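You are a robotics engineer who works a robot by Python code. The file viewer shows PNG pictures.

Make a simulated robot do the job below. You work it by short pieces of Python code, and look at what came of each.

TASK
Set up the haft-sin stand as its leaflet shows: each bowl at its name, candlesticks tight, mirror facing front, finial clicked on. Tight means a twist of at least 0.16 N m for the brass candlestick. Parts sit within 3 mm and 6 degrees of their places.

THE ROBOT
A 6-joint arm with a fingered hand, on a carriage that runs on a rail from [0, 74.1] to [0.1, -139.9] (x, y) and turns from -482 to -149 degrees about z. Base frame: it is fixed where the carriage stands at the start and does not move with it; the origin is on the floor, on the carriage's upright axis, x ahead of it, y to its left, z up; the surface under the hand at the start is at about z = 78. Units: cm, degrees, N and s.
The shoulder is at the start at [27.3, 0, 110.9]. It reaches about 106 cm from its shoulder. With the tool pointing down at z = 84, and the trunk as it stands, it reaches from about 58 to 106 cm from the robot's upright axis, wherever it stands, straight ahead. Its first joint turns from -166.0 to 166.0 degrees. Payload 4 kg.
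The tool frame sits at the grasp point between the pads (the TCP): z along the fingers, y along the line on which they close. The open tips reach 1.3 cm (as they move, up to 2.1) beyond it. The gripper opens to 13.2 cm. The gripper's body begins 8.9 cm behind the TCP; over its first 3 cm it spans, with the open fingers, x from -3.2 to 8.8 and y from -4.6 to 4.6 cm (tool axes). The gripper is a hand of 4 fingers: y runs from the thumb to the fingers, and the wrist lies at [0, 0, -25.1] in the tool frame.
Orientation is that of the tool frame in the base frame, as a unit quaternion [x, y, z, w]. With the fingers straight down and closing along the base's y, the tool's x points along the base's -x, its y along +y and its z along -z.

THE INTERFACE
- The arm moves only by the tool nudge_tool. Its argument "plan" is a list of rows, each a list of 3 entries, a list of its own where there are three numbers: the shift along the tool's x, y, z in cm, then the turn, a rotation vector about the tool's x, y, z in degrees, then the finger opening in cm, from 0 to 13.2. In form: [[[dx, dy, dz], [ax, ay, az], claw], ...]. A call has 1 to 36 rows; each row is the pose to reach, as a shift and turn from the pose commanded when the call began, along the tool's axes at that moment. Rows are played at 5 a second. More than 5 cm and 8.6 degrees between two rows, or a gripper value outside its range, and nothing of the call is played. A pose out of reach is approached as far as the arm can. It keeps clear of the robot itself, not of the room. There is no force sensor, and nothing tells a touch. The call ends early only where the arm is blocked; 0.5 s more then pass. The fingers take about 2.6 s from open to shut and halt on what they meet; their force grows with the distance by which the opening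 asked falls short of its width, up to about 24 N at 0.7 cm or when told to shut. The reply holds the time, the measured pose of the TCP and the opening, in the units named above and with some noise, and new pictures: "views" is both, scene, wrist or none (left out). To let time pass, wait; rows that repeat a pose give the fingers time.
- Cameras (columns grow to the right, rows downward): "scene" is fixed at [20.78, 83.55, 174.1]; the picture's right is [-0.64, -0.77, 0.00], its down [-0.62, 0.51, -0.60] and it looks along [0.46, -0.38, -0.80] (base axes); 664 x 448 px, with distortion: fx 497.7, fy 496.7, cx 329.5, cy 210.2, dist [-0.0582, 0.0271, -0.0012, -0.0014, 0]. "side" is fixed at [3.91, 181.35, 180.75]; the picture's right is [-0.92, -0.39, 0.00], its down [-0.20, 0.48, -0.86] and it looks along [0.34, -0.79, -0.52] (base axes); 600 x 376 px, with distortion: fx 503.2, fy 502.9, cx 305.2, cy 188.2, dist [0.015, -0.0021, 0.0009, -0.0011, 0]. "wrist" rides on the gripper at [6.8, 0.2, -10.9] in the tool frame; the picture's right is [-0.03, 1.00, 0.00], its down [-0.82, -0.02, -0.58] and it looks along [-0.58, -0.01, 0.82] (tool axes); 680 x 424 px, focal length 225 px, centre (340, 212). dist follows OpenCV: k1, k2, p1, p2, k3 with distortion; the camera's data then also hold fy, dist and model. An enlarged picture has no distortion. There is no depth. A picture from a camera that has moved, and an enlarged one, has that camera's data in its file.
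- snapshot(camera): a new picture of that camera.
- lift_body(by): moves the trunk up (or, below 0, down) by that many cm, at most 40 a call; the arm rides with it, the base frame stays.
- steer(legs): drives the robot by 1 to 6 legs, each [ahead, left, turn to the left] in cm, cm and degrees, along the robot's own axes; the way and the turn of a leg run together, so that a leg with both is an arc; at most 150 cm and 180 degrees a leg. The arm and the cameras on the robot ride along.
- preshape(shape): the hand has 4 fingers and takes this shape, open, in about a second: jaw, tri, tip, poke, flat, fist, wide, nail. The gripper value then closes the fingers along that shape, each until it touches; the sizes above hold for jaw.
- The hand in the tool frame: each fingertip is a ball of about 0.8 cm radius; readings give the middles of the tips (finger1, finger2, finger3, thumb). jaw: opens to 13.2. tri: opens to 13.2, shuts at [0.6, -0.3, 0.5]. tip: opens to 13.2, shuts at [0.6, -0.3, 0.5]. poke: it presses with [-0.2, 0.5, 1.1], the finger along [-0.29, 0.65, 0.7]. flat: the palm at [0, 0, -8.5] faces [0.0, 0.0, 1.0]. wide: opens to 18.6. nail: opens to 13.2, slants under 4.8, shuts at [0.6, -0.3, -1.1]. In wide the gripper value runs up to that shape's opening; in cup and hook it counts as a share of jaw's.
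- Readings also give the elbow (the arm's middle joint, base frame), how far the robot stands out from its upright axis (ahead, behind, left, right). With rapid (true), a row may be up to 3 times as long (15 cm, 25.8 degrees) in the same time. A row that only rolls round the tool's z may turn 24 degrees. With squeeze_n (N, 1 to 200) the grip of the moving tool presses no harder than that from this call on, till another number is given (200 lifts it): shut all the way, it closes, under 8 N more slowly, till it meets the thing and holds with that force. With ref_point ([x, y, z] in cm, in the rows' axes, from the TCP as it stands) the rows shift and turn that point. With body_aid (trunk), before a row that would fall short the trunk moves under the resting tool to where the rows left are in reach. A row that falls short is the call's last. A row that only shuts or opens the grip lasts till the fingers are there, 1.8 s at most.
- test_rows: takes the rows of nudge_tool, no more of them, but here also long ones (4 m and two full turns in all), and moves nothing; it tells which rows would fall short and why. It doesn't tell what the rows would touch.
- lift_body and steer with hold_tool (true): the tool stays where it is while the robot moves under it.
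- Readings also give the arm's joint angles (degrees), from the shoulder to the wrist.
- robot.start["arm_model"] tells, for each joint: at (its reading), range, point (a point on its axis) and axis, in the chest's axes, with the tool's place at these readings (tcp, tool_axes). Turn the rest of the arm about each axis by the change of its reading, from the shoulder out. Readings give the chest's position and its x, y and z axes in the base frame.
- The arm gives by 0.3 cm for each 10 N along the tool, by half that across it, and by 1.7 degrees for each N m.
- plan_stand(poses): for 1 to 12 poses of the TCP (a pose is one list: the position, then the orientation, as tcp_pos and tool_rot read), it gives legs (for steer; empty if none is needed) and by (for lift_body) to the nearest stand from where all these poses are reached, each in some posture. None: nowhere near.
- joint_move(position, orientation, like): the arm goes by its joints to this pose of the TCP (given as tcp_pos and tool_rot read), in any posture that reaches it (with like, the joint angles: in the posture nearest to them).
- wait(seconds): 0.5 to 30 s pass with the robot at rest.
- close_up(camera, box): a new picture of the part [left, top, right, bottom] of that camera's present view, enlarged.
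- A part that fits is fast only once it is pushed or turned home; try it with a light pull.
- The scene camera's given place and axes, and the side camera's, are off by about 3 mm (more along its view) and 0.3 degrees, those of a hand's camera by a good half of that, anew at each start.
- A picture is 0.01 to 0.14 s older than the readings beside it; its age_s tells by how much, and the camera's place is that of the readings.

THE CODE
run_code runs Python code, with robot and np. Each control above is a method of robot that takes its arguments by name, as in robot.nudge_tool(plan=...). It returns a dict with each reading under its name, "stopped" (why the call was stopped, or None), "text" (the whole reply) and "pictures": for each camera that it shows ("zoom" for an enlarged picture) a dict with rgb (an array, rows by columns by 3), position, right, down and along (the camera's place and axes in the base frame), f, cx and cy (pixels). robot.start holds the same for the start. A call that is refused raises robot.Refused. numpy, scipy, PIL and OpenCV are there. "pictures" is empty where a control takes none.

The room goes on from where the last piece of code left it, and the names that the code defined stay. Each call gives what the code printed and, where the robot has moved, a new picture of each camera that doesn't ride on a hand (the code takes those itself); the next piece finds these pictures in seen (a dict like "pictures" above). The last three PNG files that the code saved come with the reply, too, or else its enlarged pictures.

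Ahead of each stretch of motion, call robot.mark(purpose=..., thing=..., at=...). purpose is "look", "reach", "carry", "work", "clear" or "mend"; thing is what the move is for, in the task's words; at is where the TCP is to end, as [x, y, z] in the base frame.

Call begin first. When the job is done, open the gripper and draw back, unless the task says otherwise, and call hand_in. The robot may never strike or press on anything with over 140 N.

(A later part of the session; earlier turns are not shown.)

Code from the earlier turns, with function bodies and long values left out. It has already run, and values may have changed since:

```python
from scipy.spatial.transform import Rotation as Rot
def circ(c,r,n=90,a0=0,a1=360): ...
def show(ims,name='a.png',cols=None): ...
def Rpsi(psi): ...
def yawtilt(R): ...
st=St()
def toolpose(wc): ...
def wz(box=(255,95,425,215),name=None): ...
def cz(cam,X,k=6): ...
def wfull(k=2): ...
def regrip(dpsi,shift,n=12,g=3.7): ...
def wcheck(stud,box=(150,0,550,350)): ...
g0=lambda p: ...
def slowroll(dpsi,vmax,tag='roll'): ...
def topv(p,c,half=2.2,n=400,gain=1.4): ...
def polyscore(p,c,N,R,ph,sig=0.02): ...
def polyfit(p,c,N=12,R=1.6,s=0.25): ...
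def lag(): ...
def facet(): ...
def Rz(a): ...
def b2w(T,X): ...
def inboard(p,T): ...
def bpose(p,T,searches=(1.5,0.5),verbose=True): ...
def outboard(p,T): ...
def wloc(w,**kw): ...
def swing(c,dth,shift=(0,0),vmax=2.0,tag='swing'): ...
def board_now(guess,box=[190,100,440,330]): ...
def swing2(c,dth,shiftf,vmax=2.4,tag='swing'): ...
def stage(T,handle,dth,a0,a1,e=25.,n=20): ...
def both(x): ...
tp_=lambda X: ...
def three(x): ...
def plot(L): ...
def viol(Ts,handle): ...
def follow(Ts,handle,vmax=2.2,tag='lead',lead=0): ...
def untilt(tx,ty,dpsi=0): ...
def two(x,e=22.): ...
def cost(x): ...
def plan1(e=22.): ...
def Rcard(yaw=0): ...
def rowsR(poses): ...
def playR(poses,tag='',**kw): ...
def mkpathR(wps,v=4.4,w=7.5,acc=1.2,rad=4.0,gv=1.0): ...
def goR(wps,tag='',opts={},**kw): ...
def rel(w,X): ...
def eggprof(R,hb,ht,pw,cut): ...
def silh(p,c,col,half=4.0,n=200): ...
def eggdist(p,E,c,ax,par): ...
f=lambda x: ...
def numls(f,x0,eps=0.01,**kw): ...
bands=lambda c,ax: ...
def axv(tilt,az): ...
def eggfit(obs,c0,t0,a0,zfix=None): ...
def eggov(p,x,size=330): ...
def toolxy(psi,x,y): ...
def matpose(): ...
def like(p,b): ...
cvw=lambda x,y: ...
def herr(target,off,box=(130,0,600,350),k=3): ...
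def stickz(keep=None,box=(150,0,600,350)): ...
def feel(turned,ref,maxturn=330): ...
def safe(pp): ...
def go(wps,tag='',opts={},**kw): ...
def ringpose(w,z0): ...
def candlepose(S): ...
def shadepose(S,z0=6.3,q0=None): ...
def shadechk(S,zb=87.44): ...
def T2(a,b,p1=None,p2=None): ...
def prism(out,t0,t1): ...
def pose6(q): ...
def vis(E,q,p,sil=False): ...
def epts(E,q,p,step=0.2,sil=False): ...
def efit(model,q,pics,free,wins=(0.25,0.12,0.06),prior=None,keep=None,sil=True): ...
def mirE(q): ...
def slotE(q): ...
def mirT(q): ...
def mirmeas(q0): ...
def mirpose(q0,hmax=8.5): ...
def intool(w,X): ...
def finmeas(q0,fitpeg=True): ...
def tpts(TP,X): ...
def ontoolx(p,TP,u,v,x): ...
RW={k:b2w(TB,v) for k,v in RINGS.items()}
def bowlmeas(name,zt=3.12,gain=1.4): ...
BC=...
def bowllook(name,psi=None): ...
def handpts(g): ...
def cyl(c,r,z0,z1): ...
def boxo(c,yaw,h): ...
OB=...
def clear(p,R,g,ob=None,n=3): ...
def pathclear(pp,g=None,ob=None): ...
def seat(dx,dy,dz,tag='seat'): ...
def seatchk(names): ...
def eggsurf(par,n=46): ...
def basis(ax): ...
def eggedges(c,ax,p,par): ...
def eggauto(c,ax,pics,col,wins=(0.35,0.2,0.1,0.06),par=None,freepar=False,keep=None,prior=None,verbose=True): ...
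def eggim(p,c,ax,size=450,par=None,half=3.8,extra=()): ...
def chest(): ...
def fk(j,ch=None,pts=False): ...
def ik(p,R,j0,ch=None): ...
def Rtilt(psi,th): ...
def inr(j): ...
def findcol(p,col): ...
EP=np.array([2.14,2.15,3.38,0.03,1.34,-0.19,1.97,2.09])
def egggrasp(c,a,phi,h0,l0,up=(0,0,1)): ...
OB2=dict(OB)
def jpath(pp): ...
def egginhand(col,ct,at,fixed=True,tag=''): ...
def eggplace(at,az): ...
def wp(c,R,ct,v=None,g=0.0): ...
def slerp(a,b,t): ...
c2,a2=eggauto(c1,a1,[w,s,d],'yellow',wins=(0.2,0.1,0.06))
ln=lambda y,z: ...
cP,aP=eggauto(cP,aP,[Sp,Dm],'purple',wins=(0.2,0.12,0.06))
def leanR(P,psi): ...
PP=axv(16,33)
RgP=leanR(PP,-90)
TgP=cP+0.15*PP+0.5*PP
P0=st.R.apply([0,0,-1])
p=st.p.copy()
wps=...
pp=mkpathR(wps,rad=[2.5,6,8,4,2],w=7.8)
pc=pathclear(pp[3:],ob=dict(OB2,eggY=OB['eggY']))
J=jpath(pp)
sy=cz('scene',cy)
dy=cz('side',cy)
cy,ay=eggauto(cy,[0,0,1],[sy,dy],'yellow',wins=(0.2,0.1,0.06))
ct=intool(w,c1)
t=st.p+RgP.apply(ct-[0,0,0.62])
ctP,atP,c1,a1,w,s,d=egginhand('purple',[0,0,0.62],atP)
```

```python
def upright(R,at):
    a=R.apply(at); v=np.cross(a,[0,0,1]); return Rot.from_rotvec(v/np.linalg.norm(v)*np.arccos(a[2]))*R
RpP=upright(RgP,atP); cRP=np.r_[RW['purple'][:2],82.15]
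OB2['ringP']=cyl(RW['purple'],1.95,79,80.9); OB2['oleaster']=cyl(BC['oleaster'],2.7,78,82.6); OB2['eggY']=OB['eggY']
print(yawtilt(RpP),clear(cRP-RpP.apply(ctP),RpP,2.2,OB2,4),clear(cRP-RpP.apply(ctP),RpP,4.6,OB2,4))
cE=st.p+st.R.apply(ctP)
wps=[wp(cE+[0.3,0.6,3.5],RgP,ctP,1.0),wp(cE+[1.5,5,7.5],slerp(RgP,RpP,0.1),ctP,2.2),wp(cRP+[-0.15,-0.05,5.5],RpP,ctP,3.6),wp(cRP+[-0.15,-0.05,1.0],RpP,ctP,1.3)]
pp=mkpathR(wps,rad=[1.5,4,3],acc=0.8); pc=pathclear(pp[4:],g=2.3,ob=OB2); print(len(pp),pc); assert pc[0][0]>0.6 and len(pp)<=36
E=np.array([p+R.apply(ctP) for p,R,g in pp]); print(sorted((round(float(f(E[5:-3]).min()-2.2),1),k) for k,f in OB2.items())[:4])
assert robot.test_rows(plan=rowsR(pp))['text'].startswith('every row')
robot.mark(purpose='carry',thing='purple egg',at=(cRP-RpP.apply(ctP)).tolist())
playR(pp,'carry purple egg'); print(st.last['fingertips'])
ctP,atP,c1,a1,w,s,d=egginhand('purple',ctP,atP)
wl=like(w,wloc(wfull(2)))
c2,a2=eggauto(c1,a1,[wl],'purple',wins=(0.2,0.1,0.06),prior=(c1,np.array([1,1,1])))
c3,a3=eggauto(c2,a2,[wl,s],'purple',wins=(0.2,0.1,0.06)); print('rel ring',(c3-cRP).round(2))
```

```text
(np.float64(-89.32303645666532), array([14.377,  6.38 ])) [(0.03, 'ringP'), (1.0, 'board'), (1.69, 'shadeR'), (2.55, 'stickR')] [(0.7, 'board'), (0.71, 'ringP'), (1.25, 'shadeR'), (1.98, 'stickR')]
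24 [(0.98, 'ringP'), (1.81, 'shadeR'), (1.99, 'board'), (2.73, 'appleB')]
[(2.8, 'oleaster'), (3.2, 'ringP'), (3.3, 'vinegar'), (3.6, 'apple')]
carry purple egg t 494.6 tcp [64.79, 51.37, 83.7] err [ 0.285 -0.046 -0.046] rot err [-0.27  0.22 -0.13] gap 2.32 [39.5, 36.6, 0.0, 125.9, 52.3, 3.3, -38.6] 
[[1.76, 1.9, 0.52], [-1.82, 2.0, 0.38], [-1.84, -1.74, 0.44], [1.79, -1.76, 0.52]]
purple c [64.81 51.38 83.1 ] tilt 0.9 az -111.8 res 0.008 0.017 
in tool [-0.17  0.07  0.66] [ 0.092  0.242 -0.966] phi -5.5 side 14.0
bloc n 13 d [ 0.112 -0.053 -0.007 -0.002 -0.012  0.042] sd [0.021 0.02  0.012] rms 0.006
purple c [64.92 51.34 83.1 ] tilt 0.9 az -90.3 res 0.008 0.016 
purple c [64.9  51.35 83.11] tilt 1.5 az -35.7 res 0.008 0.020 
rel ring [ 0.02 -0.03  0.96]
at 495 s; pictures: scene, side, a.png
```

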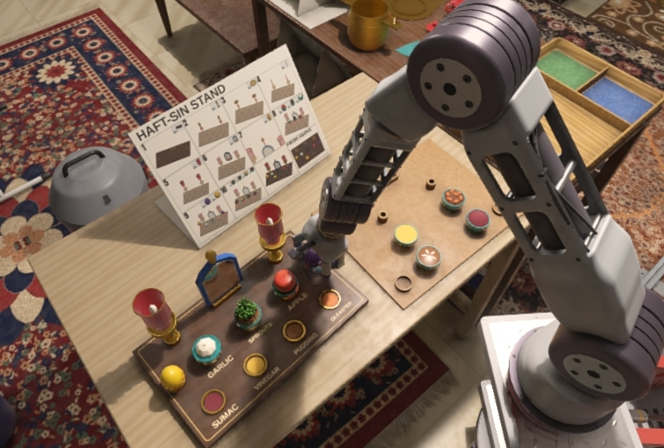

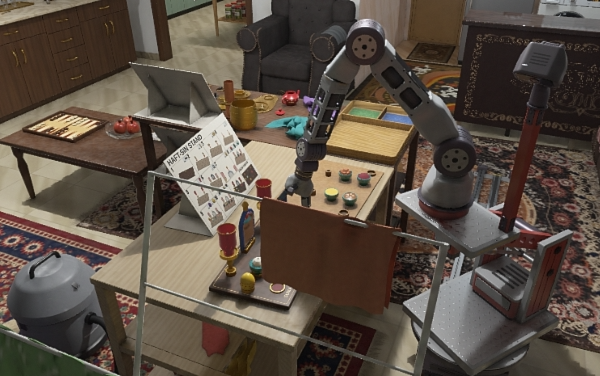

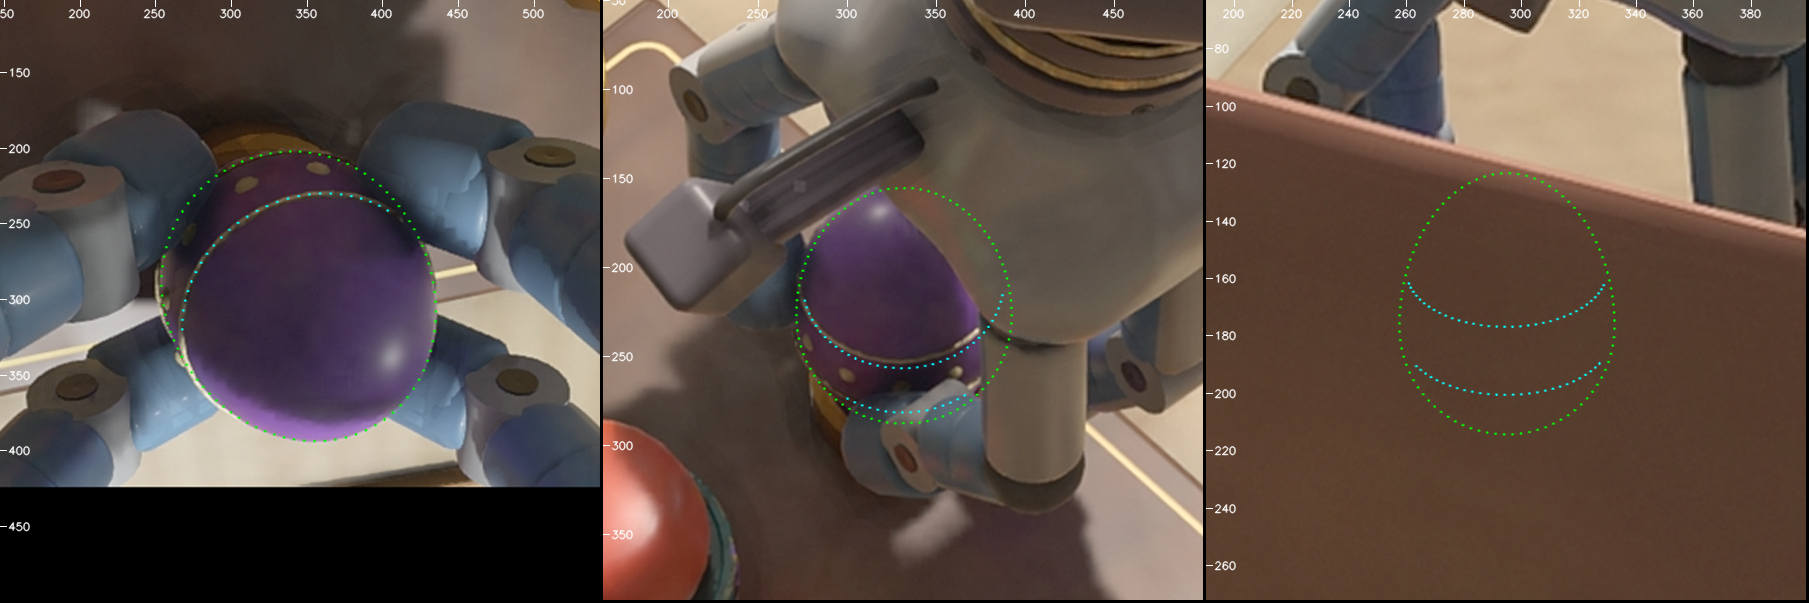

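```python
pp=[(st.p+[-0.02,0.01,-dz],st.R,0.0) for dz in(0.2,0.45,0.68,0.86,0.98,1.05)]
J=jpath(pp); print(J.round(1)); assert np.abs(np.diff(J[:,:7],axis=0)).max()<9
playR(pp,'seat egg'); print(st.last['fingertips'])
_=egginhand('purple',ctP,atP); c1,a1,w,s,d=_[2:]
wl=like(w,wloc(wfull(2)))
c3,a3=eggauto(c1,a1,[wl,s],'purple',wins=(0.2,0.1,0.06)); print('rel ring',(c3-cRP).round(2))
```

```text
[[ 39.5  36.6   0.  126.6  68.1   2.9 -54.5   0. ]
 [ 39.5  36.9   0.  126.6  73.9   2.8 -60.3   0. ]
 [ 39.5  37.2   0.  126.6  79.6   2.8 -65.9   0. ]
 [ 39.5  37.5   0.  126.5  84.1   2.7 -70.4   0. ]
 [ 39.5  37.6   0.  126.5  87.1   2.7 -73.5   0. ]
 [ 39.5  37.7   0.  126.5  88.9   2.7 -75.3   0. ]]
seat egg t 496.2 tcp [64.61, 51.48, 82.74] err [0.125 0.054 0.044] rot err [-0.19  0.14 -0.12] gap 2.36 [39.6, 37.9, 0.0, 125.9, 74.3, 2.8, -60.6] 
[[1.76, 1.9, 0.52], [-1.82, 2.0, 0.38], [-1.72, -1.63, 0.54], [1.85, -1.73, 0.38]]
purple c [64.95 51.23 82.32] tilt 4.0 az -14.0 res 0.008 0.018 
in tool [-0.19  0.13  0.55] [ 0.089  0.314 -0.945] phi -5.4 side 18.3
bloc n 12 d [-0.051  0.062 -0.042  0.001  0.     0.035] sd [0.022 0.02  0.012] rms 0.006
purple c [64.86 51.33 82.31] tilt 5.3 az -18.5 res 0.008 0.024 
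rel ring [-0.01 -0.04  0.16]
at 496 s; pictures: scene, side, a.png
```

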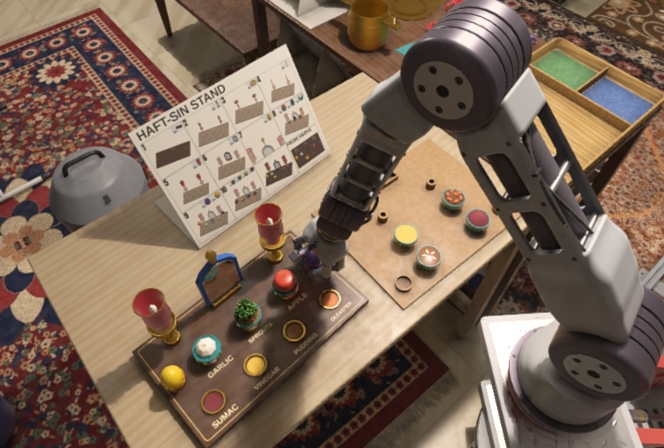

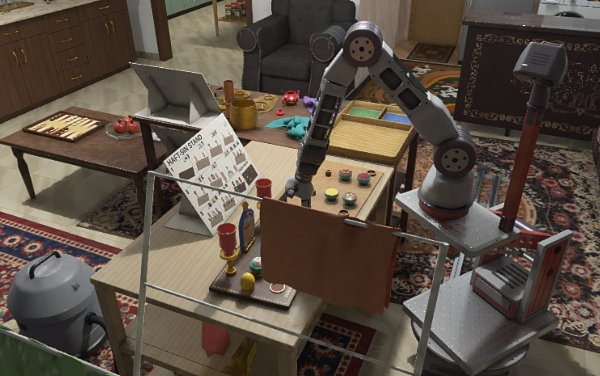

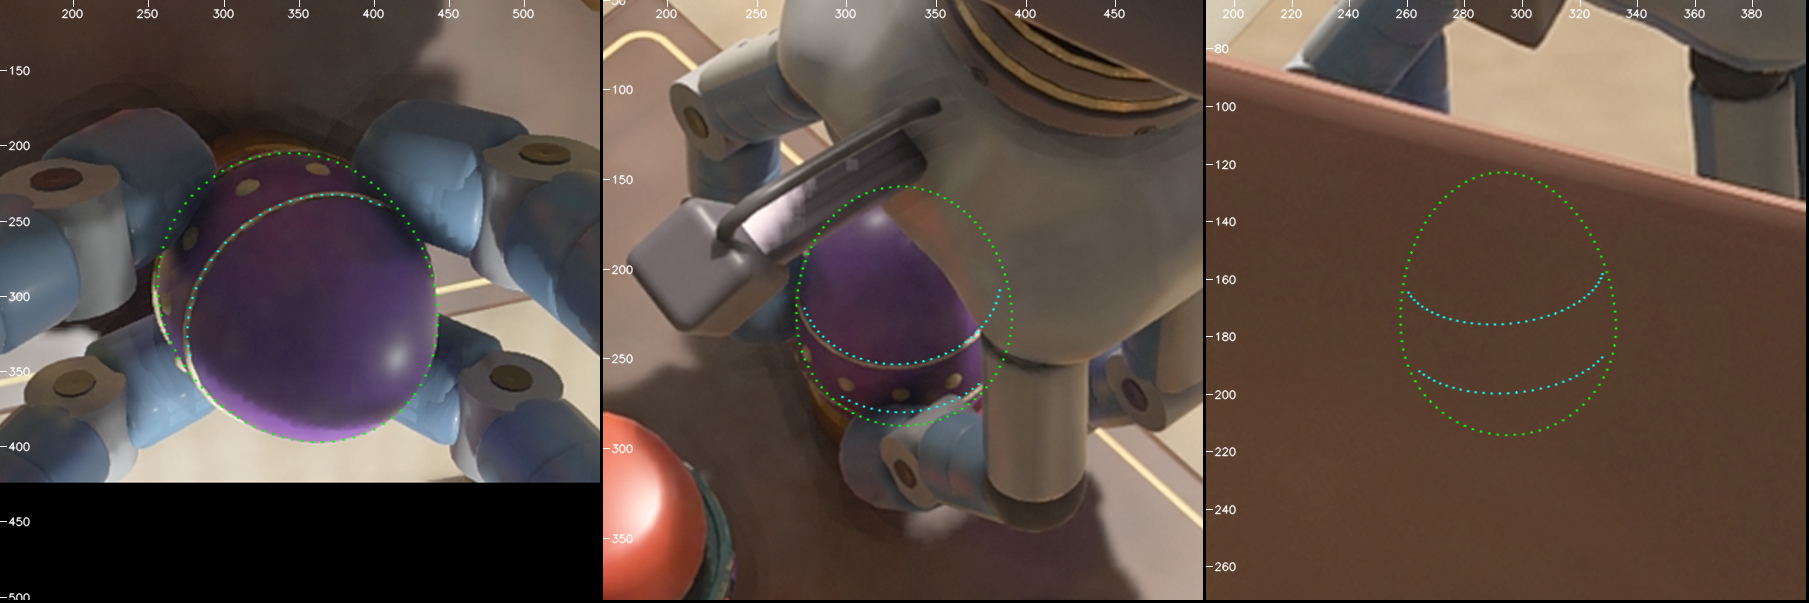

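```python
playR([(st.p+[0,0,0.12],st.R,0.0),(st.p+[0,0,0.24],st.R,0.0)],'unload'); print(st.last['fingertips'])
_=egginhand('purple',ctP,atP); c1,a1,w,s,d=_[2:]
wl=like(w,wloc(wfull(2)))
c3,a3=eggauto(c1,a1,[wl,s],'purple',wins=(0.2,0.1,0.06)); print('rel ring',(c3-cRP).round(2))
```

```text
unload t 497.2 tcp [64.64, 51.49, 82.96] err [0.155 0.064 0.024] rot err [-0.03  0.14 -0.1 ] gap 2.4 [39.5, 37.6, 0.0, 126.1, 75.7, 2.8, -62.0] 
[[1.82, 1.94, 0.36], [-1.75, 1.85, 0.47], [-1.88, -1.7, 0.37], [1.88, -1.75, 0.38]]
purple c [64.68 51.45 82.28] tilt 3.5 az -20.0 res 0.007 0.018 
in tool [-0.16  0.06  0.54] [ 0.087  0.303 -0.949] phi -5.3 side 17.7
bloc n 12 d [ 0.078 -0.065  0.112 -0.004 -0.023  0.033] sd [0.024 0.02  0.012] rms 0.007
purple c [64.72 51.44 82.42] tilt 5.1 az -26.7 res 0.008 0.023 
rel ring [-0.15  0.07  0.27]
at 497 s; pictures: scene, side, a.png
```

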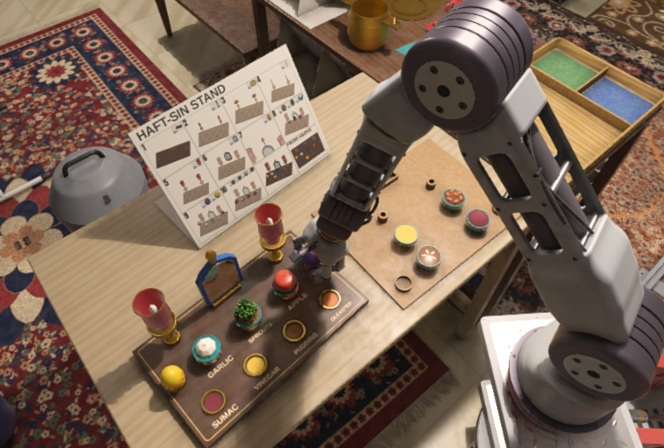

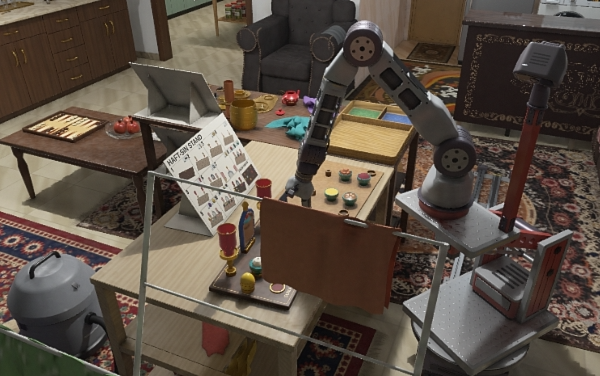

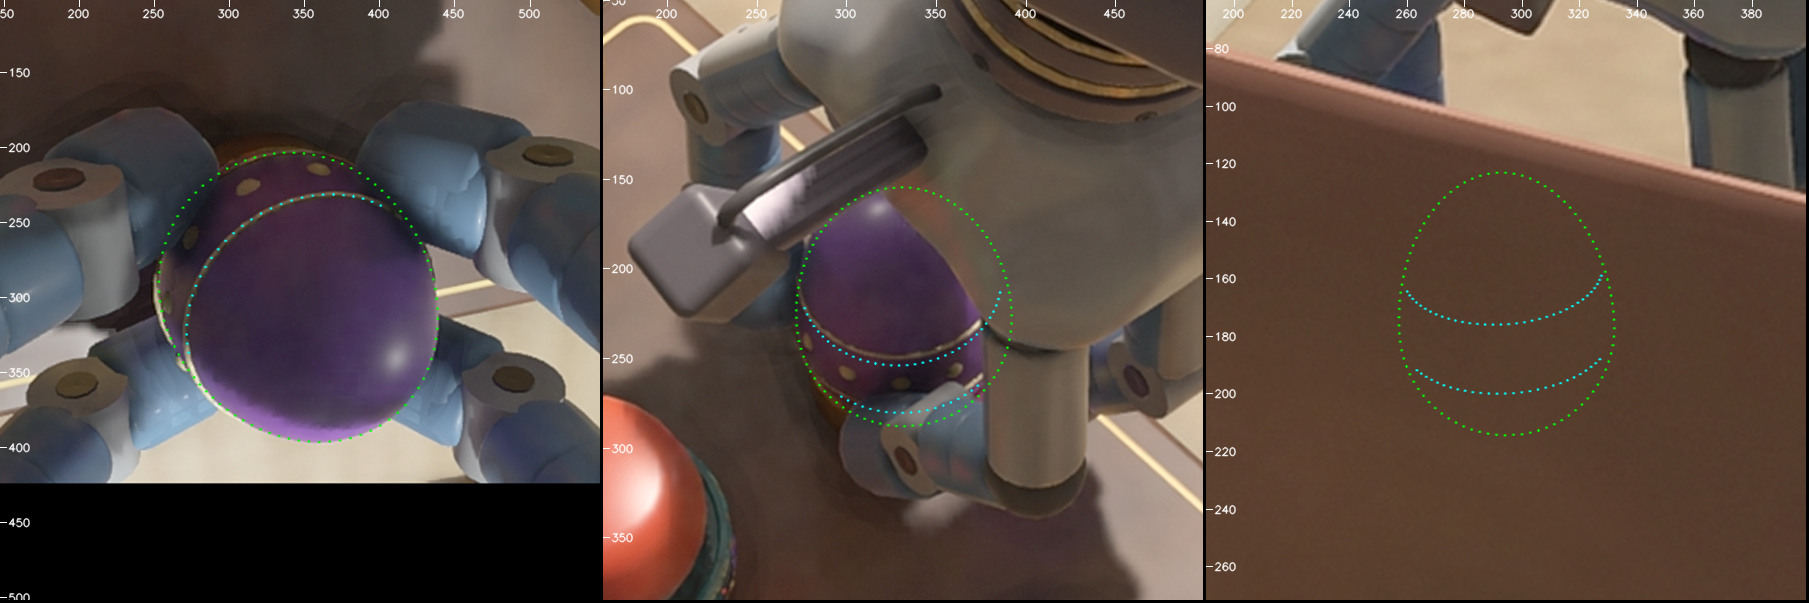

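```python
ctP,atP=_[:2]
a=axv(4.2,-23); v=np.cross(a,[0,0,1]); dR=Rot.from_rotvec(v/np.linalg.norm(v)*4.2,degrees=True)
cE=st.p+st.R.apply(ctP)+[0.08,-0.04,0.0]; R0_=st.R
pp=[wp(cE,slerp(R0_,dR*R0_,t),ctP) for t in np.linspace(0,1,9)[1:]]
J=jpath(pp); print(J.round(1)); print(robot.test_rows(plan=rowsR(pp))['text'])
```

```text
[[  39.4   37.4    0.   126.7   95.9    2.4  -82.2    0. ]
 [  39.2   37.4    0.   127.   114.5    2.3 -100.8    0. ]
 [  39.    37.3    0.   127.3  133.8    2.3 -120.     0. ]
 [  38.9   37.3    0.   127.6  150.     2.7 -136.1    0. ]
 [  38.7   37.3    0.   127.9  162.     3.2 -148.1    0. ]
 [  38.5   37.3    0.   128.2  170.6    3.7 -156.6    0. ]
 [  38.3   37.3    0.   128.5  176.8    4.4 -162.7    0. ]
 [  38.1   37.3    0.   128.8  181.4    5.1 -167.2    0. ]]
every row is in reach
fingertips at the last pose, as now bent (base frame): [[66.5, 53.3, 83.2], [66.6, 49.7, 83.0], [63.2, 49.7, 81.8], [63.1, 53.4, 82.1]]
at 497 s; pictures: scene, side
```

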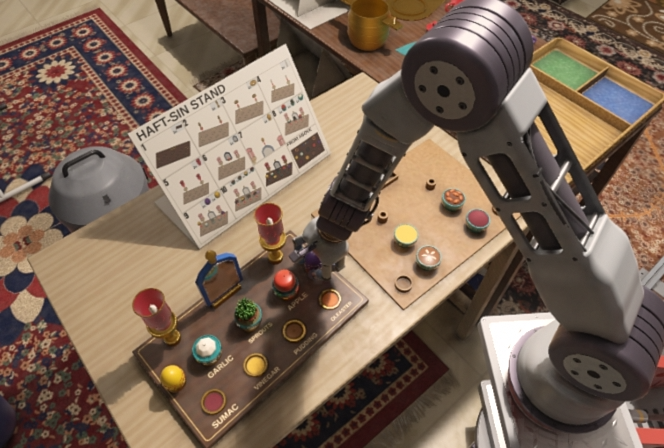

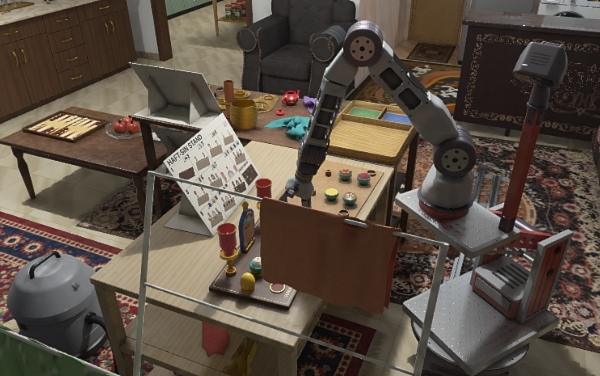

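```python
playR([(st.p+[0.06,-0.03,-0.1],st.R,0.0)],'rest')
robot.mark(purpose='clear',thing='purple egg',at=[st.p[0],st.p[1],90])
playR([(st.p,st.R,4.6)],'open'); print(st.last['fingertips'])
_=egginhand('purple',ctP,atP); c1,a1,w,s,d=_[2:]
wl=like(w,wloc(wfull(2)))
c3,a3=eggauto(c1,a1,[wl,s],'purple',wins=(0.2,0.1,0.06)); print('rel ring',(c3-cRP).round(2))
show([eggim(wl,c3,a3,700),eggim(s,c3,a3,700)],'b.png')
```

```text
rest t 497.9 tcp [64.68, 51.49, 82.87] err [0.135 0.094 0.034] rot err [-0.01  0.14 -0.18] gap 2.27 [39.6, 37.7, 0.0, 126.0, 76.5, 2.8, -62.7] 
open t 499.3 tcp [64.69, 51.56, 82.74] err [ 0.145  0.164 -0.096] rot err [-0.03  0.3  -0.09] gap 4.68 [39.5, 37.8, 0.0, 126.0, 76.6, 2.8, -62.9] 
[[1.85, 3.23, 0.52], [-1.72, 3.17, 0.48], [-1.78, -3.11, 0.48], [1.83, -3.05, 0.51]]
purple c [64.94 51.16 82.02] tilt 3.2 az -18.9 res 0.015 0.047 
in tool [-0.35  0.29  0.9 ] [ 0.089  0.298 -0.95 ] phi -5.3 side 17.4
bloc n 11 d [ 0.158  0.042 -0.051  0.005 -0.032  0.044] sd [0.027 0.02  0.012] rms 0.009
purple c [65.23 51.1  81.63] tilt 7.2 az -155.1 res 0.014 0.042 
rel ring [ 0.35 -0.27 -0.52]
at 499 s; pictures: scene, side, a.png, b.png
```

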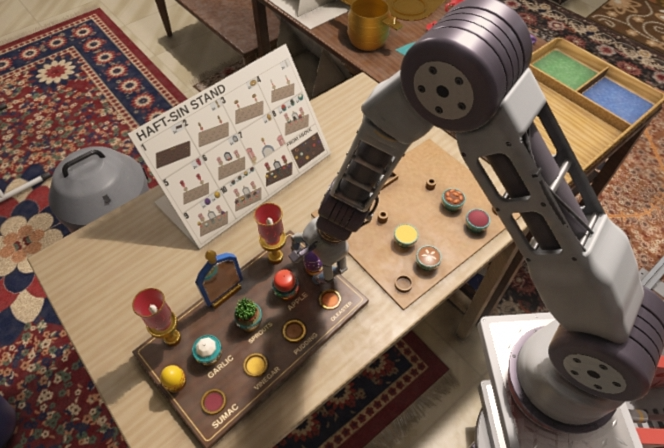

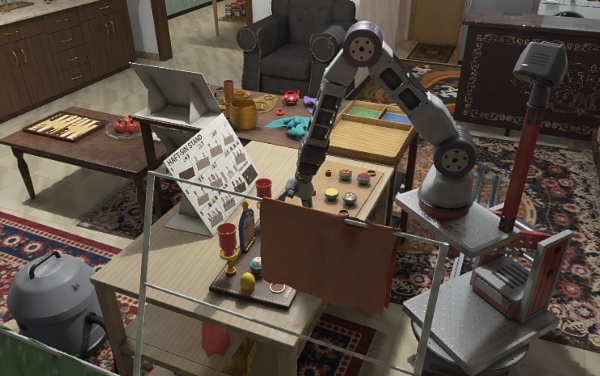

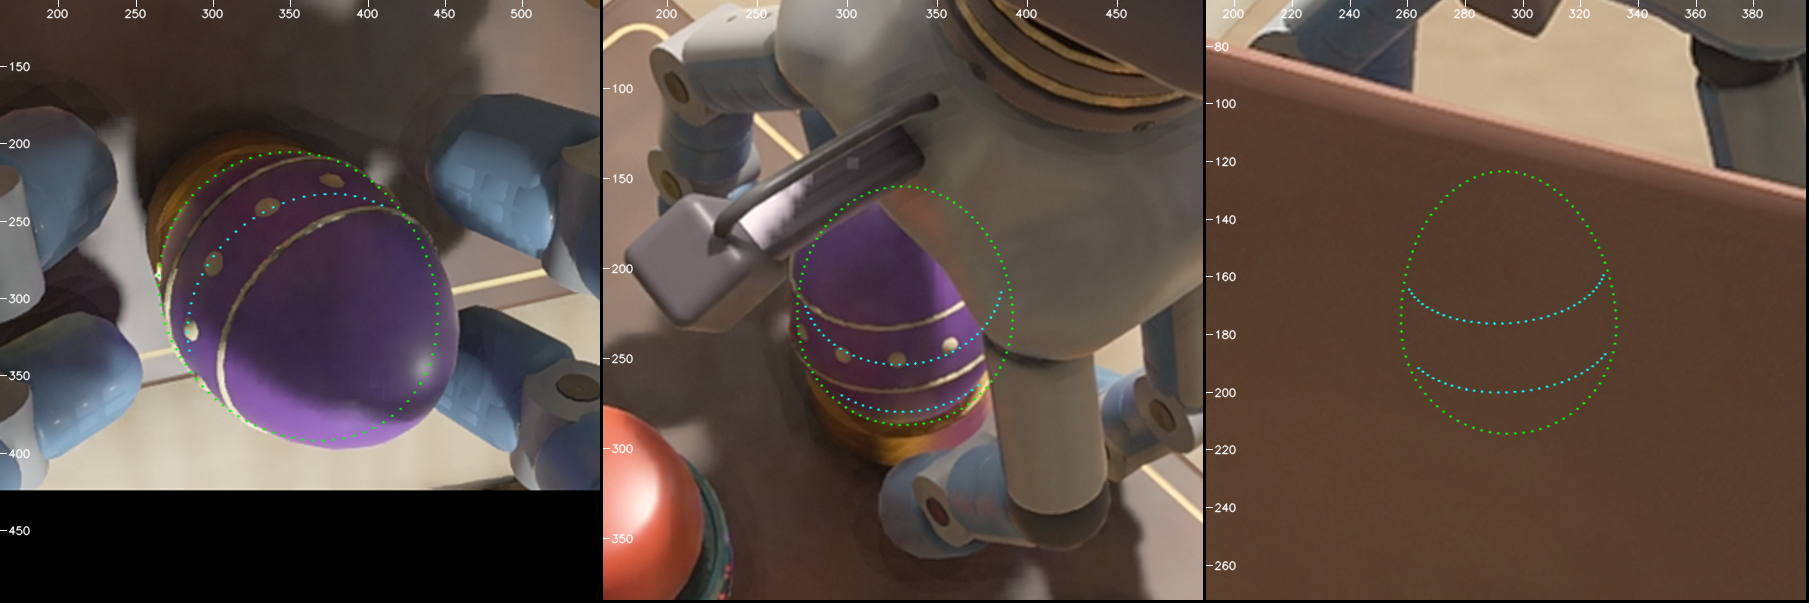

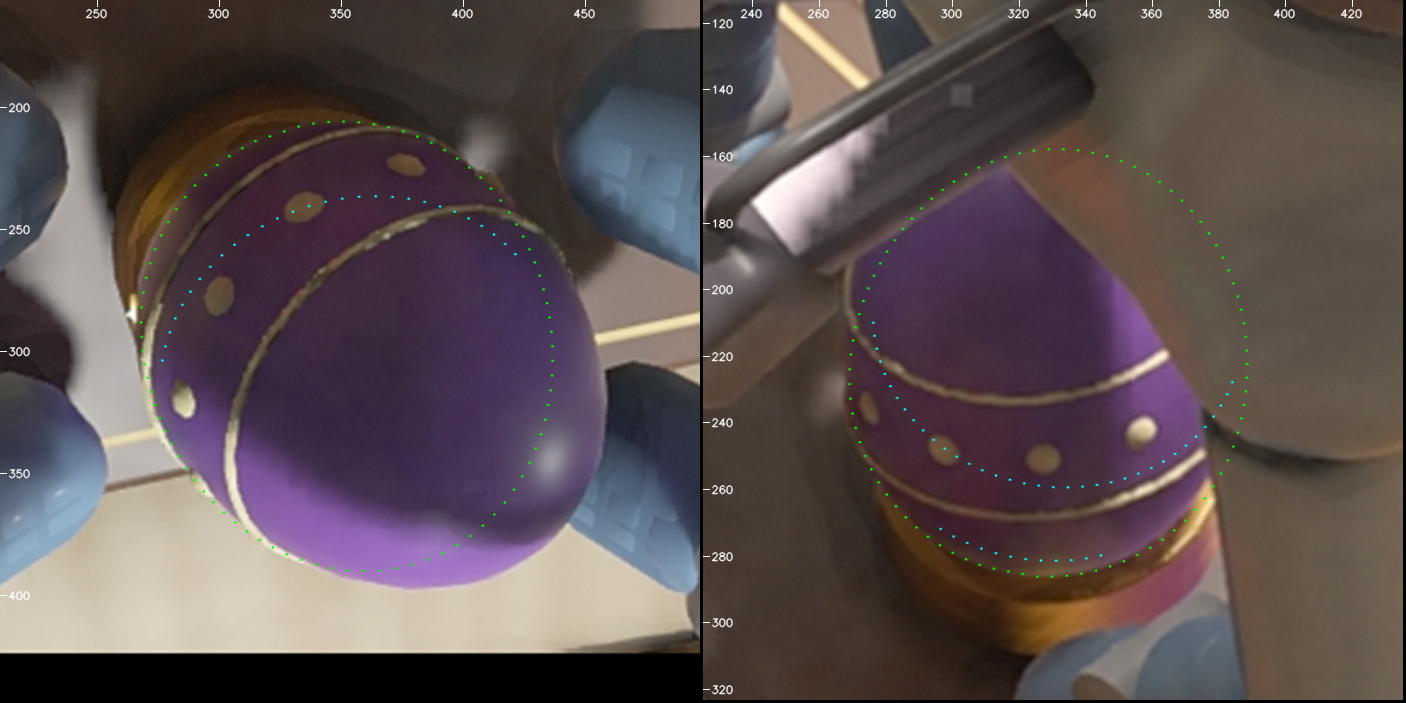

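```python
w=wz((265,70,415,250)); s=cz('scene',cRP+[0,0,0.5]); wl=like(w,wloc(wfull(2)))
c3,a3=eggauto(cRP+[0.2,-0.1,0.05],axv(24,-25),[wl,s],'purple',wins=(0.4,0.25,0.12,0.06),keep=lambda X,i:1.0); print('rel ring',(c3-cRP).round(2))
c4,a4=eggauto(c3,a3,[wl],'purple',wins=(0.15,0.08,0.06),prior=(c3,np.array([1,1,1]))); print('rel ring',(c4-cRP).round(2),intool(wl,c4).round(2),toolpose(wl)[1].inv().apply(a4).round(3))
rg=[circ(np.r_[RW['purple'][:2],80.9],1.95,70),circ(np.r_[RW['purple'][:2],80.9],1.62,70)]
show([eggim(wl,c3,a3,750,extra=rg),eggim(s,c3,a3,750,extra=rg)],'b.png')
def eggsd(X,c,a):
    h,r=eggsurf(EP,200); d=X-c; hh=d@a; rr=np.linalg.norm(d-hh[:,None]*a,axis=1); return np.hypot(hh[:,None]-h,rr[:,None]-r).min(1)
tp,tR=toolpose(wl); print((eggsd(tR.apply(st.last['fingertips'])+tp,c3,a3)-0.8).round(2))
```

```text
bloc n 11 d [ 0.158  0.042 -0.051  0.005 -0.032  0.044] sd [0.027 0.02  0.012] rms 0.009
purple c [65.08 51.25 82.06] tilt 19.7 az -28.0 res 0.010 0.023 
rel ring [ 0.2  -0.13 -0.09]
purple c [65.09 51.27 82.09] tilt 19.5 az -30.2 res 0.007 0.020 
rel ring [ 0.22 -0.11 -0.06] [-0.29  0.3   0.79] [-0.071  0.514 -0.855]
[0.55 0.   0.75 1.02]
at 499 s; pictures: b.png
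```

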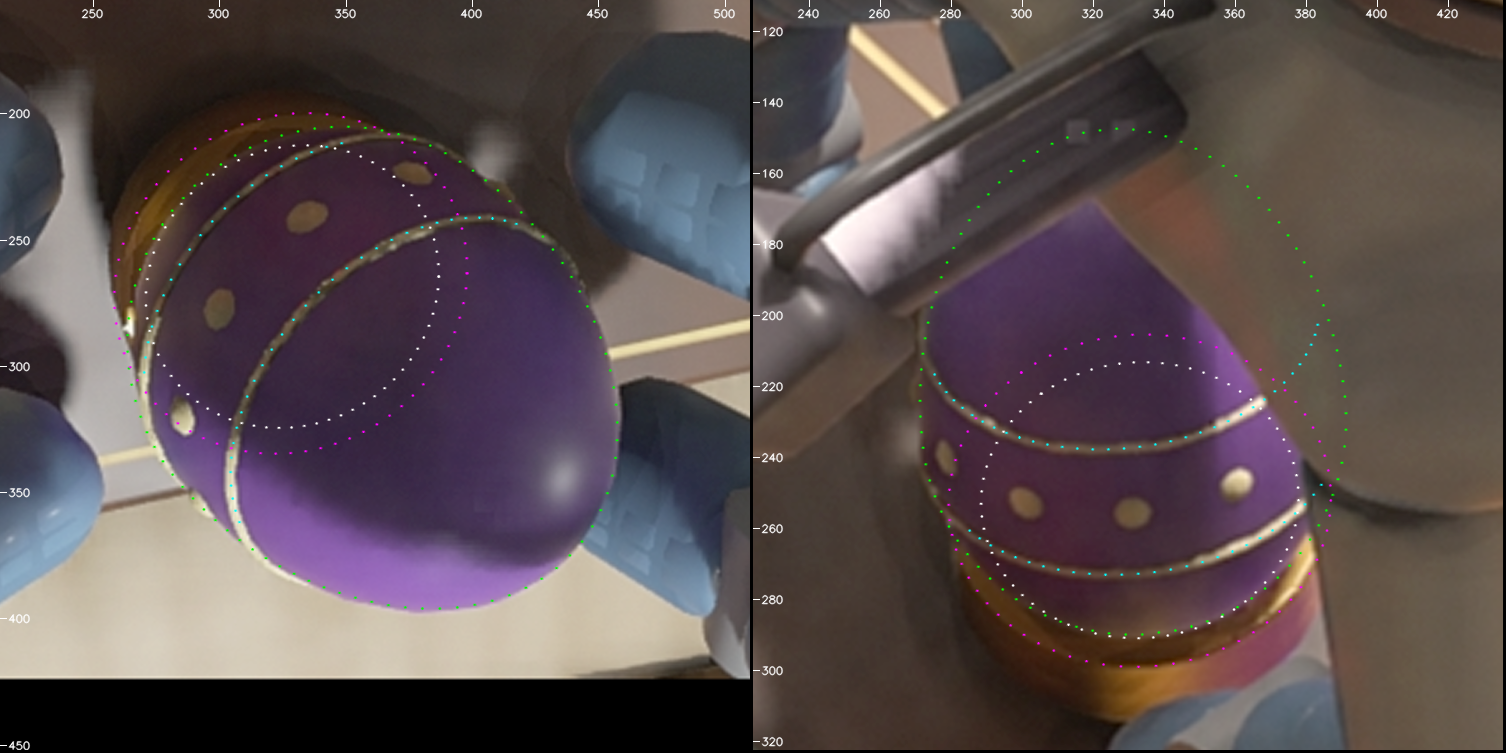

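```python
cT,aT=(c3+c4)/2,(a3+a4)/np.linalg.norm(a3+a4)
cS=np.r_[RW['purple'][:2],82.05]
OB3={k:OB2[k] for k in('shadeR','stickR','apple','appleB','board','ringP')}
for sfrac in(0.0,0.3,0.5,0.7):
  for psi in(-135,-120,-105,-90,-75,-45,-20,0,30,45,60,75):
    P=axv(19.6*sfrac,-29); R=leanR(P,psi); T=cT+1.0*P; at=R.inv().apply(aT); ct=R.inv().apply(cT-T)
    R2=upright(R,at); T2=cS-R2.apply(ct)
    a_=clear(T,R,4.6,OB3,2); b_=clear(T2,R2,2.2,OB3,2); c_=clear(T2,R2,4.6,OB3,2)
    m=min(a_[0][0],c_[0][0])
    if m>0.55: print(sfrac,psi,a_,b_,c_,ik(T2,R2,[39,37,0,126,20,15,-20-psi-90])[0].round())
```

```text
0.0 -105 [(1.03, 'shadeR'), (1.34, 'ringP')] [(0.26, 'ringP'), (1.17, 'board')] [(0.78, 'board'), (0.82, 'ringP')] [ 30.  39.   0. 124. -73.  16. 109.]
0.0 60 [(1.09, 'shadeR'), (1.24, 'appleB')] [(0.36, 'ringP'), (1.16, 'appleB')] [(0.87, 'ringP'), (0.88, 'board')] [ 30.  39.   0. 124. -73.  16. -56.]
0.0 75 [(1.25, 'shadeR'), (1.34, 'ringP')] [(0.26, 'ringP'), (1.17, 'board')] [(0.78, 'board'), (0.82, 'ringP')] [ 30.  39.   0. 124. -73.  16. -71.]
0.3 75 [(1.03, 'shadeR'), (1.46, 'ringP')] [(0.46, 'ringP'), (1.41, 'board')] [(1.0, 'ringP'), (1.13, 'board')] [  33.   39.    0.  122.  -44.   15. -102.]
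at 499 s; pictures: none, as the robot has not moved
```

```python
best=[]
for psi in(-115,-110,-105,-100,-95):
  for lx in(0,2,4,6):
    for ly in(-12,-9,-6,-3,0):
      for h0 in(0.55,):
        P=np.array([np.tan(np.radians(lx)),np.tan(np.radians(ly)),1]); P/=np.linalg.norm(P); R=leanR(P,psi); T=cT+(0.5+h0)*P; at=R.inv().apply(aT); ct=R.inv().apply(cT-T)
        R2=upright(R,at); T2=cS-R2.apply(ct)
        a_=clear(T,R,4.4,OB3,2); b_=clear(T2,R2,2.2,OB3,2); c_=clear(T2,R2,4.4,OB3,2)
        best.append((min(a_[0][0]-0.35,b_[0][0],c_[0][0]-0.3),psi,lx,ly,round(np.degrees(np.arccos(-at[2])),1),a_,b_,c_))
for b in sorted(best,reverse=True)[:8]: print(b)
```

```text
(0.58, -95, 4, -9, np.float64(13.1), [(1.03, 'shadeR'), (1.34, 'ringP')], [(0.58, 'ringP'), (1.41, 'shadeR')], [(1.02, 'ringP'), (1.07, 'shadeR')])
(0.52, -95, 2, -9, np.float64(15.1), [(1.14, 'shadeR'), (1.3, 'ringP')], [(0.52, 'ringP'), (1.48, 'board')], [(0.96, 'ringP'), (1.19, 'board')])
(0.51, -95, 4, -12, np.float64(13.3), [(1.02, 'shadeR'), (1.28, 'ringP')], [(0.51, 'ringP'), (1.47, 'board')], [(0.98, 'ringP'), (1.22, 'board')])
(0.5, -100, 2, -6, np.float64(15.5), [(0.92, 'shadeR'), (1.36, 'ringP')], [(0.5, 'ringP'), (1.45, 'board')], [(0.94, 'ringP'), (1.16, 'board')])
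(0.49, -95, 4, -6, np.float64(13.6), [(0.84, 'shadeR'), (1.4, 'ringP')], [(0.53, 'ringP'), (1.21, 'shadeR')], [(0.85, 'shadeR'), (0.98, 'ringP')])
(0.48, -100, 2, -9, np.float64(15.1), [(0.83, 'shadeR'), (1.32, 'ringP')], [(0.49, 'ringP'), (1.44, 'board')], [(0.94, 'ringP'), (1.16, 'board')])
(0.47, -95, 2, -6, np.float64(15.5), [(0.9, 'shadeR'), (1.35, 'ringP')], [(0.47, 'ringP'), (1.37, 'shadeR')], [(0.92, 'ringP'), (1.0, 'shadeR')])
(0.46, -95, 0, -9, np.float64(17.0), [(1.2, 'shadeR'), (1.22, 'ringP')], [(0.46, 'ringP'), (1.41, 'board')], [(0.9, 'ringP'), (1.08, 'board')])
at 499 s; pictures: none, as the robot has not moved
```

```python
P=np.array([np.tan(np.radians(4)),np.tan(np.radians(-9)),1]); P/=np.linalg.norm(P); Rr=leanR(P,-95); Tr=cT+1.05*P-[0.12,0.06,0]
pp=mkpathR([(Tr,Rr,4.9)],w=3.0,acc=0.6); print(len(pp),pathclear(pp,ob=OB3)); print(jpath(pp).round(0))
for p_,R,g in pp[::2]: H=handpts(g)[:84]; print(round(float((eggsd(R.apply(H[:,:3])+p_+[0.14,0.1,0],cT,aT)-H[:,3]+0.05).min()),2),end=' ')
print(robot.test_rows(plan=rowsR(pp))['text'])
robot.mark(purpose='mend',thing='purple egg',at=Tr.tolist())
playR(pp,'regrip pose')
def eggworld(c0,a0,col='purple',wins=(0.35,0.2,0.1,0.06)):
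    w=wz((265,70,415,250)); s=cz('scene',c0+[0,0,0.5]); wl=like(w,wloc(wfull(2)))
    c3,a3=eggauto(c0,a0,[wl,s],col,wins=wins)
    c4,a4=eggauto(c3,a3,[wl],col,wins=(0.12,0.06),prior=(c3,np.array([1,1,1])))
    c=(c3+c4)/2; a=(a3+a4)/np.linalg.norm(a3+a4); tp,tR=toolpose(wl); ct=intool(wl,c); at=tR.inv().apply(a)
    print('rel ring',(c-cS).round(2),'in tool',ct.round(2),at.round(3),'tips to egg',(eggsd(tR.apply(st.last['fingertips'])+tp,c,a)-0.8).round(2),'tool off cmd',(tp-st.p).round(2))
    show([eggim(wl,c,a,700,extra=rg[:1],half=4.5),eggim(s,c,a,700,extra=rg[:1],half=4.5)],'a.png')
    return c,a,ct,at,tp
cT2,aT2,ct,at,tp=eggworld(cT,aT)
```

```text
14 [(0.81, 'board'), (0.87, 'ringP'), (1.07, 'shadeR'), (1.82, 'stickR')]
[[ 40.  38.   0. 126.  72.   3. -59.   0.]
 [ 40.  38.   0. 126.  59.   4. -45.   0.]
 [ 40.  38.   0. 125.  46.   5. -32.   0.]
 [ 40.  38.   0. 124.  36.   7. -22.   0.]
 [ 41.  38.   0. 123.  30.   9. -15.   0.]
 [ 41.  38.   0. 121.  26.  12. -11.   0.]
 [ 42.  39.   0. 120.  23.  16.  -8.   0.]
 [ 42.  40.   0. 118.  22.  20.  -6.   0.]
 [ 42.  40.   0. 116.  21.  23.  -4.   0.]
 [ 43.  41.   0. 115.  20.  25.  -3.   0.]
 [ 43.  41.   0. 114.  20.  27.  -3.   0.]
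 [ 43.  41.   0. 113.  20.  28.  -2.   0.]
 [ 43.  42.   0. 113.  20.  29.  -2.   0.]
 [ 43.  42.   0. 112.  19.  30.  -2.   0.]]
0.06 0.13 0.24 0.41 0.55 0.65 0.69 every row is in reach
fingertips at the last pose, as now bent (base frame): [[68.5, 52.7, 82.6], [68.1, 49.1, 82.0], [61.9, 49.7, 82.6], [62.3, 53.2, 83.1]]
regrip pose t 502.2 tcp [65.22, 51.24, 83.17] err [0.184 0.208 0.057] rot err [-0.19 -0.17  0.15] gap 4.92 [43.3, 41.8, 0.0, 112.1, 19.1, 29.6, -1.6] 
bloc n 7 d [ 0.141  0.063 -0.055  0.011 -0.008  0.018] sd [0.039 0.025 0.047] rms 0.006
purple c [65.06 51.28 82.14] tilt 19.1 az -28.1 res 0.007 0.017 
purple c [65.09 51.17 82.04] tilt 16.8 az -23.1 res 0.006 0.014 
rel ring [ 0.2  -0.15  0.04] in tool [-0.06  0.04  1.03] [ 0.034  0.213 -0.977] tips to egg [0.71 0.55 0.78 0.84] tool off cmd [0.07 0.1  0.01]
at 502 s; pictures: scene, side, a.png
```

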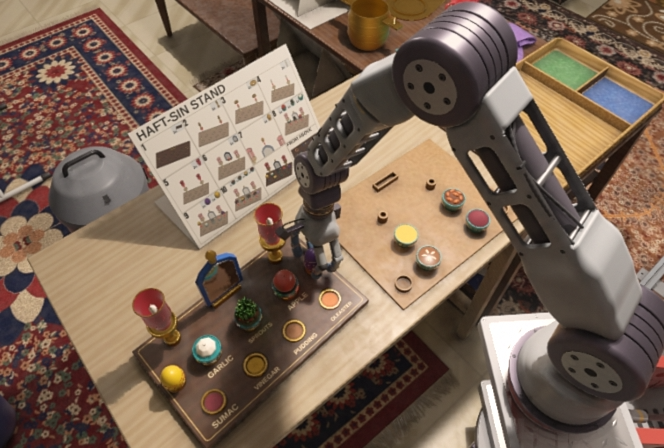

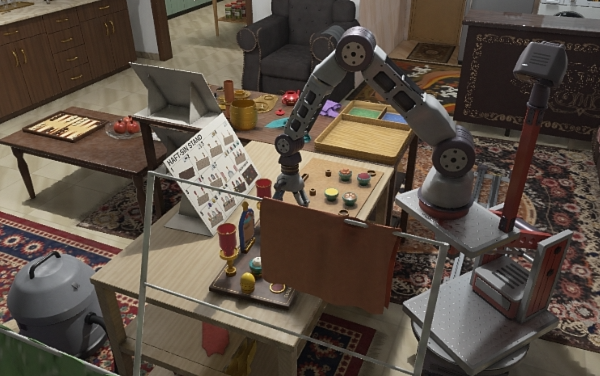

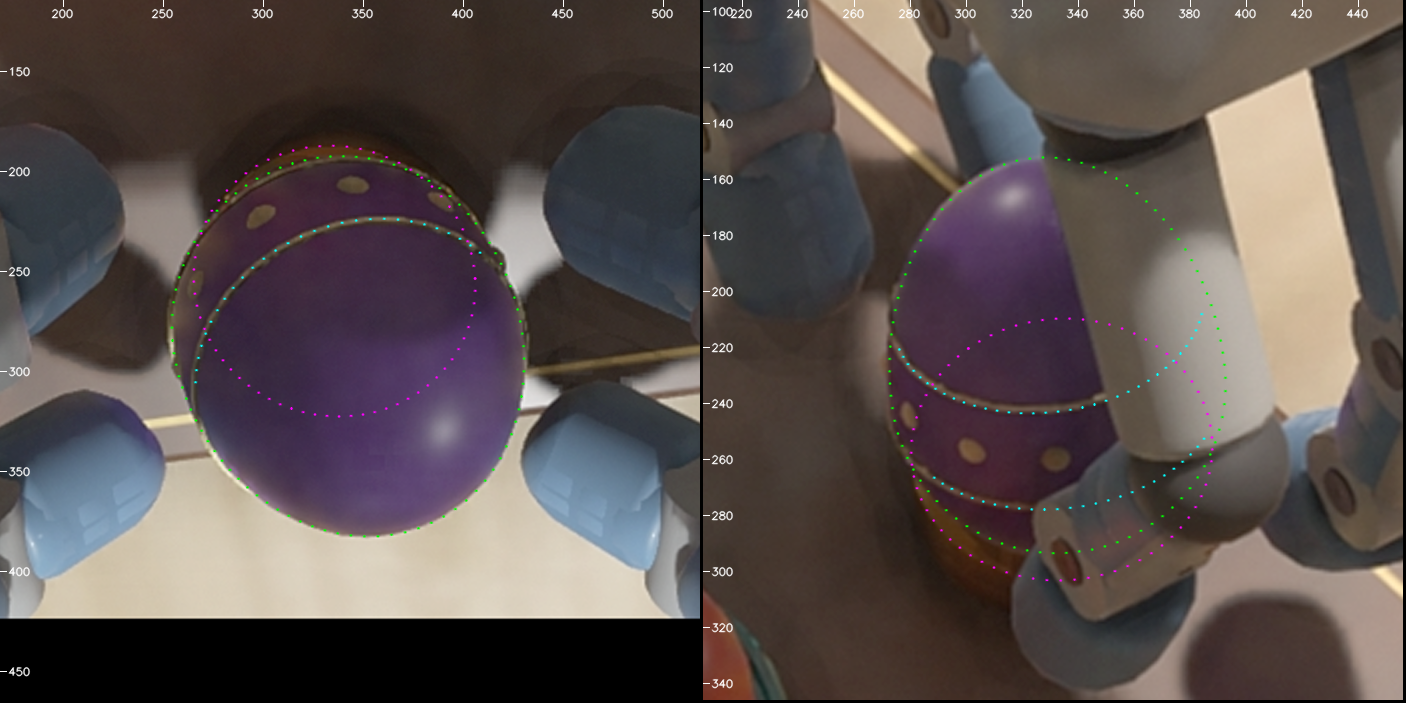

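```python
playR([(st.p,st.R,0.0)],'grip egg',squeeze_n=6); print(st.last['fingertips'])
cT2,aT2,ct,at,tp=eggworld(cT2,aT2,wins=(0.25,0.12,0.06))
R2=upright(st.R,at); cE=st.p+st.R.apply(ct); off=cE-cT2
pp=mkpathR([wp(cE+[-0.05,0.03,0.45],slerp(st.R,R2,0.2),ct),wp(cS+off+[0,0,0.6],R2,ct)],w=2.5,acc=0.5); print(len(pp),pathclear(pp,g=2.2,ob=OB3)); print(jpath(pp)[::2].round(0))
playR(pp,'upright'); print(st.last['fingertips'])
cT2,aT2,ct,at,tp=eggworld(cS+[0,0,0.6],np.array([0,0,1.]),wins=(0.25,0.12,0.06))
```

```text
grip egg t 504.0 tcp [65.22, 51.25, 83.15] err [0.184 0.218 0.037] rot err [-0.12 -0.25  0.14] gap 2.56 [43.3, 41.8, 0.0, 112.2, 19.2, 29.6, -1.7] 
[[1.74, 1.88, 0.54], [-1.79, 1.89, 0.54], [-1.75, -1.95, 0.46], [1.79, -1.99, 0.48]]
bloc n 9 d [ 0.154  0.074 -0.045  0.011 -0.004  0.04 ] sd [0.026 0.022 0.018] rms 0.005
purple c [65.02 51.26 82.17] tilt 22.2 az -25.6 res 0.007 0.020 
purple c [65.07 51.22 82.12] tilt 19.8 az -25.7 res 0.008 0.017 
rel ring [ 0.17 -0.13  0.09] in tool [-0.05 -0.01  0.98] [ 0.015  0.261 -0.965] tips to egg [-0.4  -0.42 -0.32 -0.2 ] tool off cmd [0.09 0.11 0.  ]
17 [(0.77, 'ringP'), (1.21, 'shadeR'), (1.65, 'board'), (2.11, 'stickR')]
[[ 43.  42.   0. 113.  19.  30.  -2.   0.]
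 [ 43.  41.   0. 113.  19.  28.  -1.   0.]
 [ 42.  40.   0. 115.  17.  25.   1.   0.]
 [ 41.  39.   0. 117.  15.  20.   4.   0.]
 [ 39.  38.   0. 120.   8.  15.  11.   0.]
 [ 38.  37.   0. 123.  -4.  10.  24.   0.]
 [ 37.  37.   0. 124. -24.   7.  45.   0.]
 [ 36.  37.   0. 125. -46.   6.  67.   0.]
 [ 36.  37.   0. 126. -57.   6.  78.   0.]]
upright t 507.9 tcp [64.72, 51.45, 83.68] err [0.18  0.13  0.082] rot err [-0.04  0.06  0.32] gap 2.45 [35.8, 36.8, 0.0, 125.5, -56.0, 5.7, 76.8] 
[[1.79, 1.99, 0.65], [-1.79, 1.89, 0.54], [-1.77, -1.91, 0.33], [1.79, -1.99, 0.48]]
bloc n 11 d [ 0.129  0.073  0.083  0.001 -0.02   0.024] sd [0.024 0.018 0.013] rms 0.005
purple c [64.88 51.3  82.65] tilt 3.3 az 83.7 res 0.009 0.024 
purple c [64.87 51.3  82.63] tilt 2.8 az 81.5 res 0.007 0.018 
rel ring [-0.   -0.08  0.59] in tool [-0.16  0.03  1.03] [ 0.068  0.264 -0.962] tips to egg [-0.26 -0.51 -0.33 -0.09] tool off cmd [0.04 0.14 0.03]
at 508 s; pictures: scene, side, a.png
```

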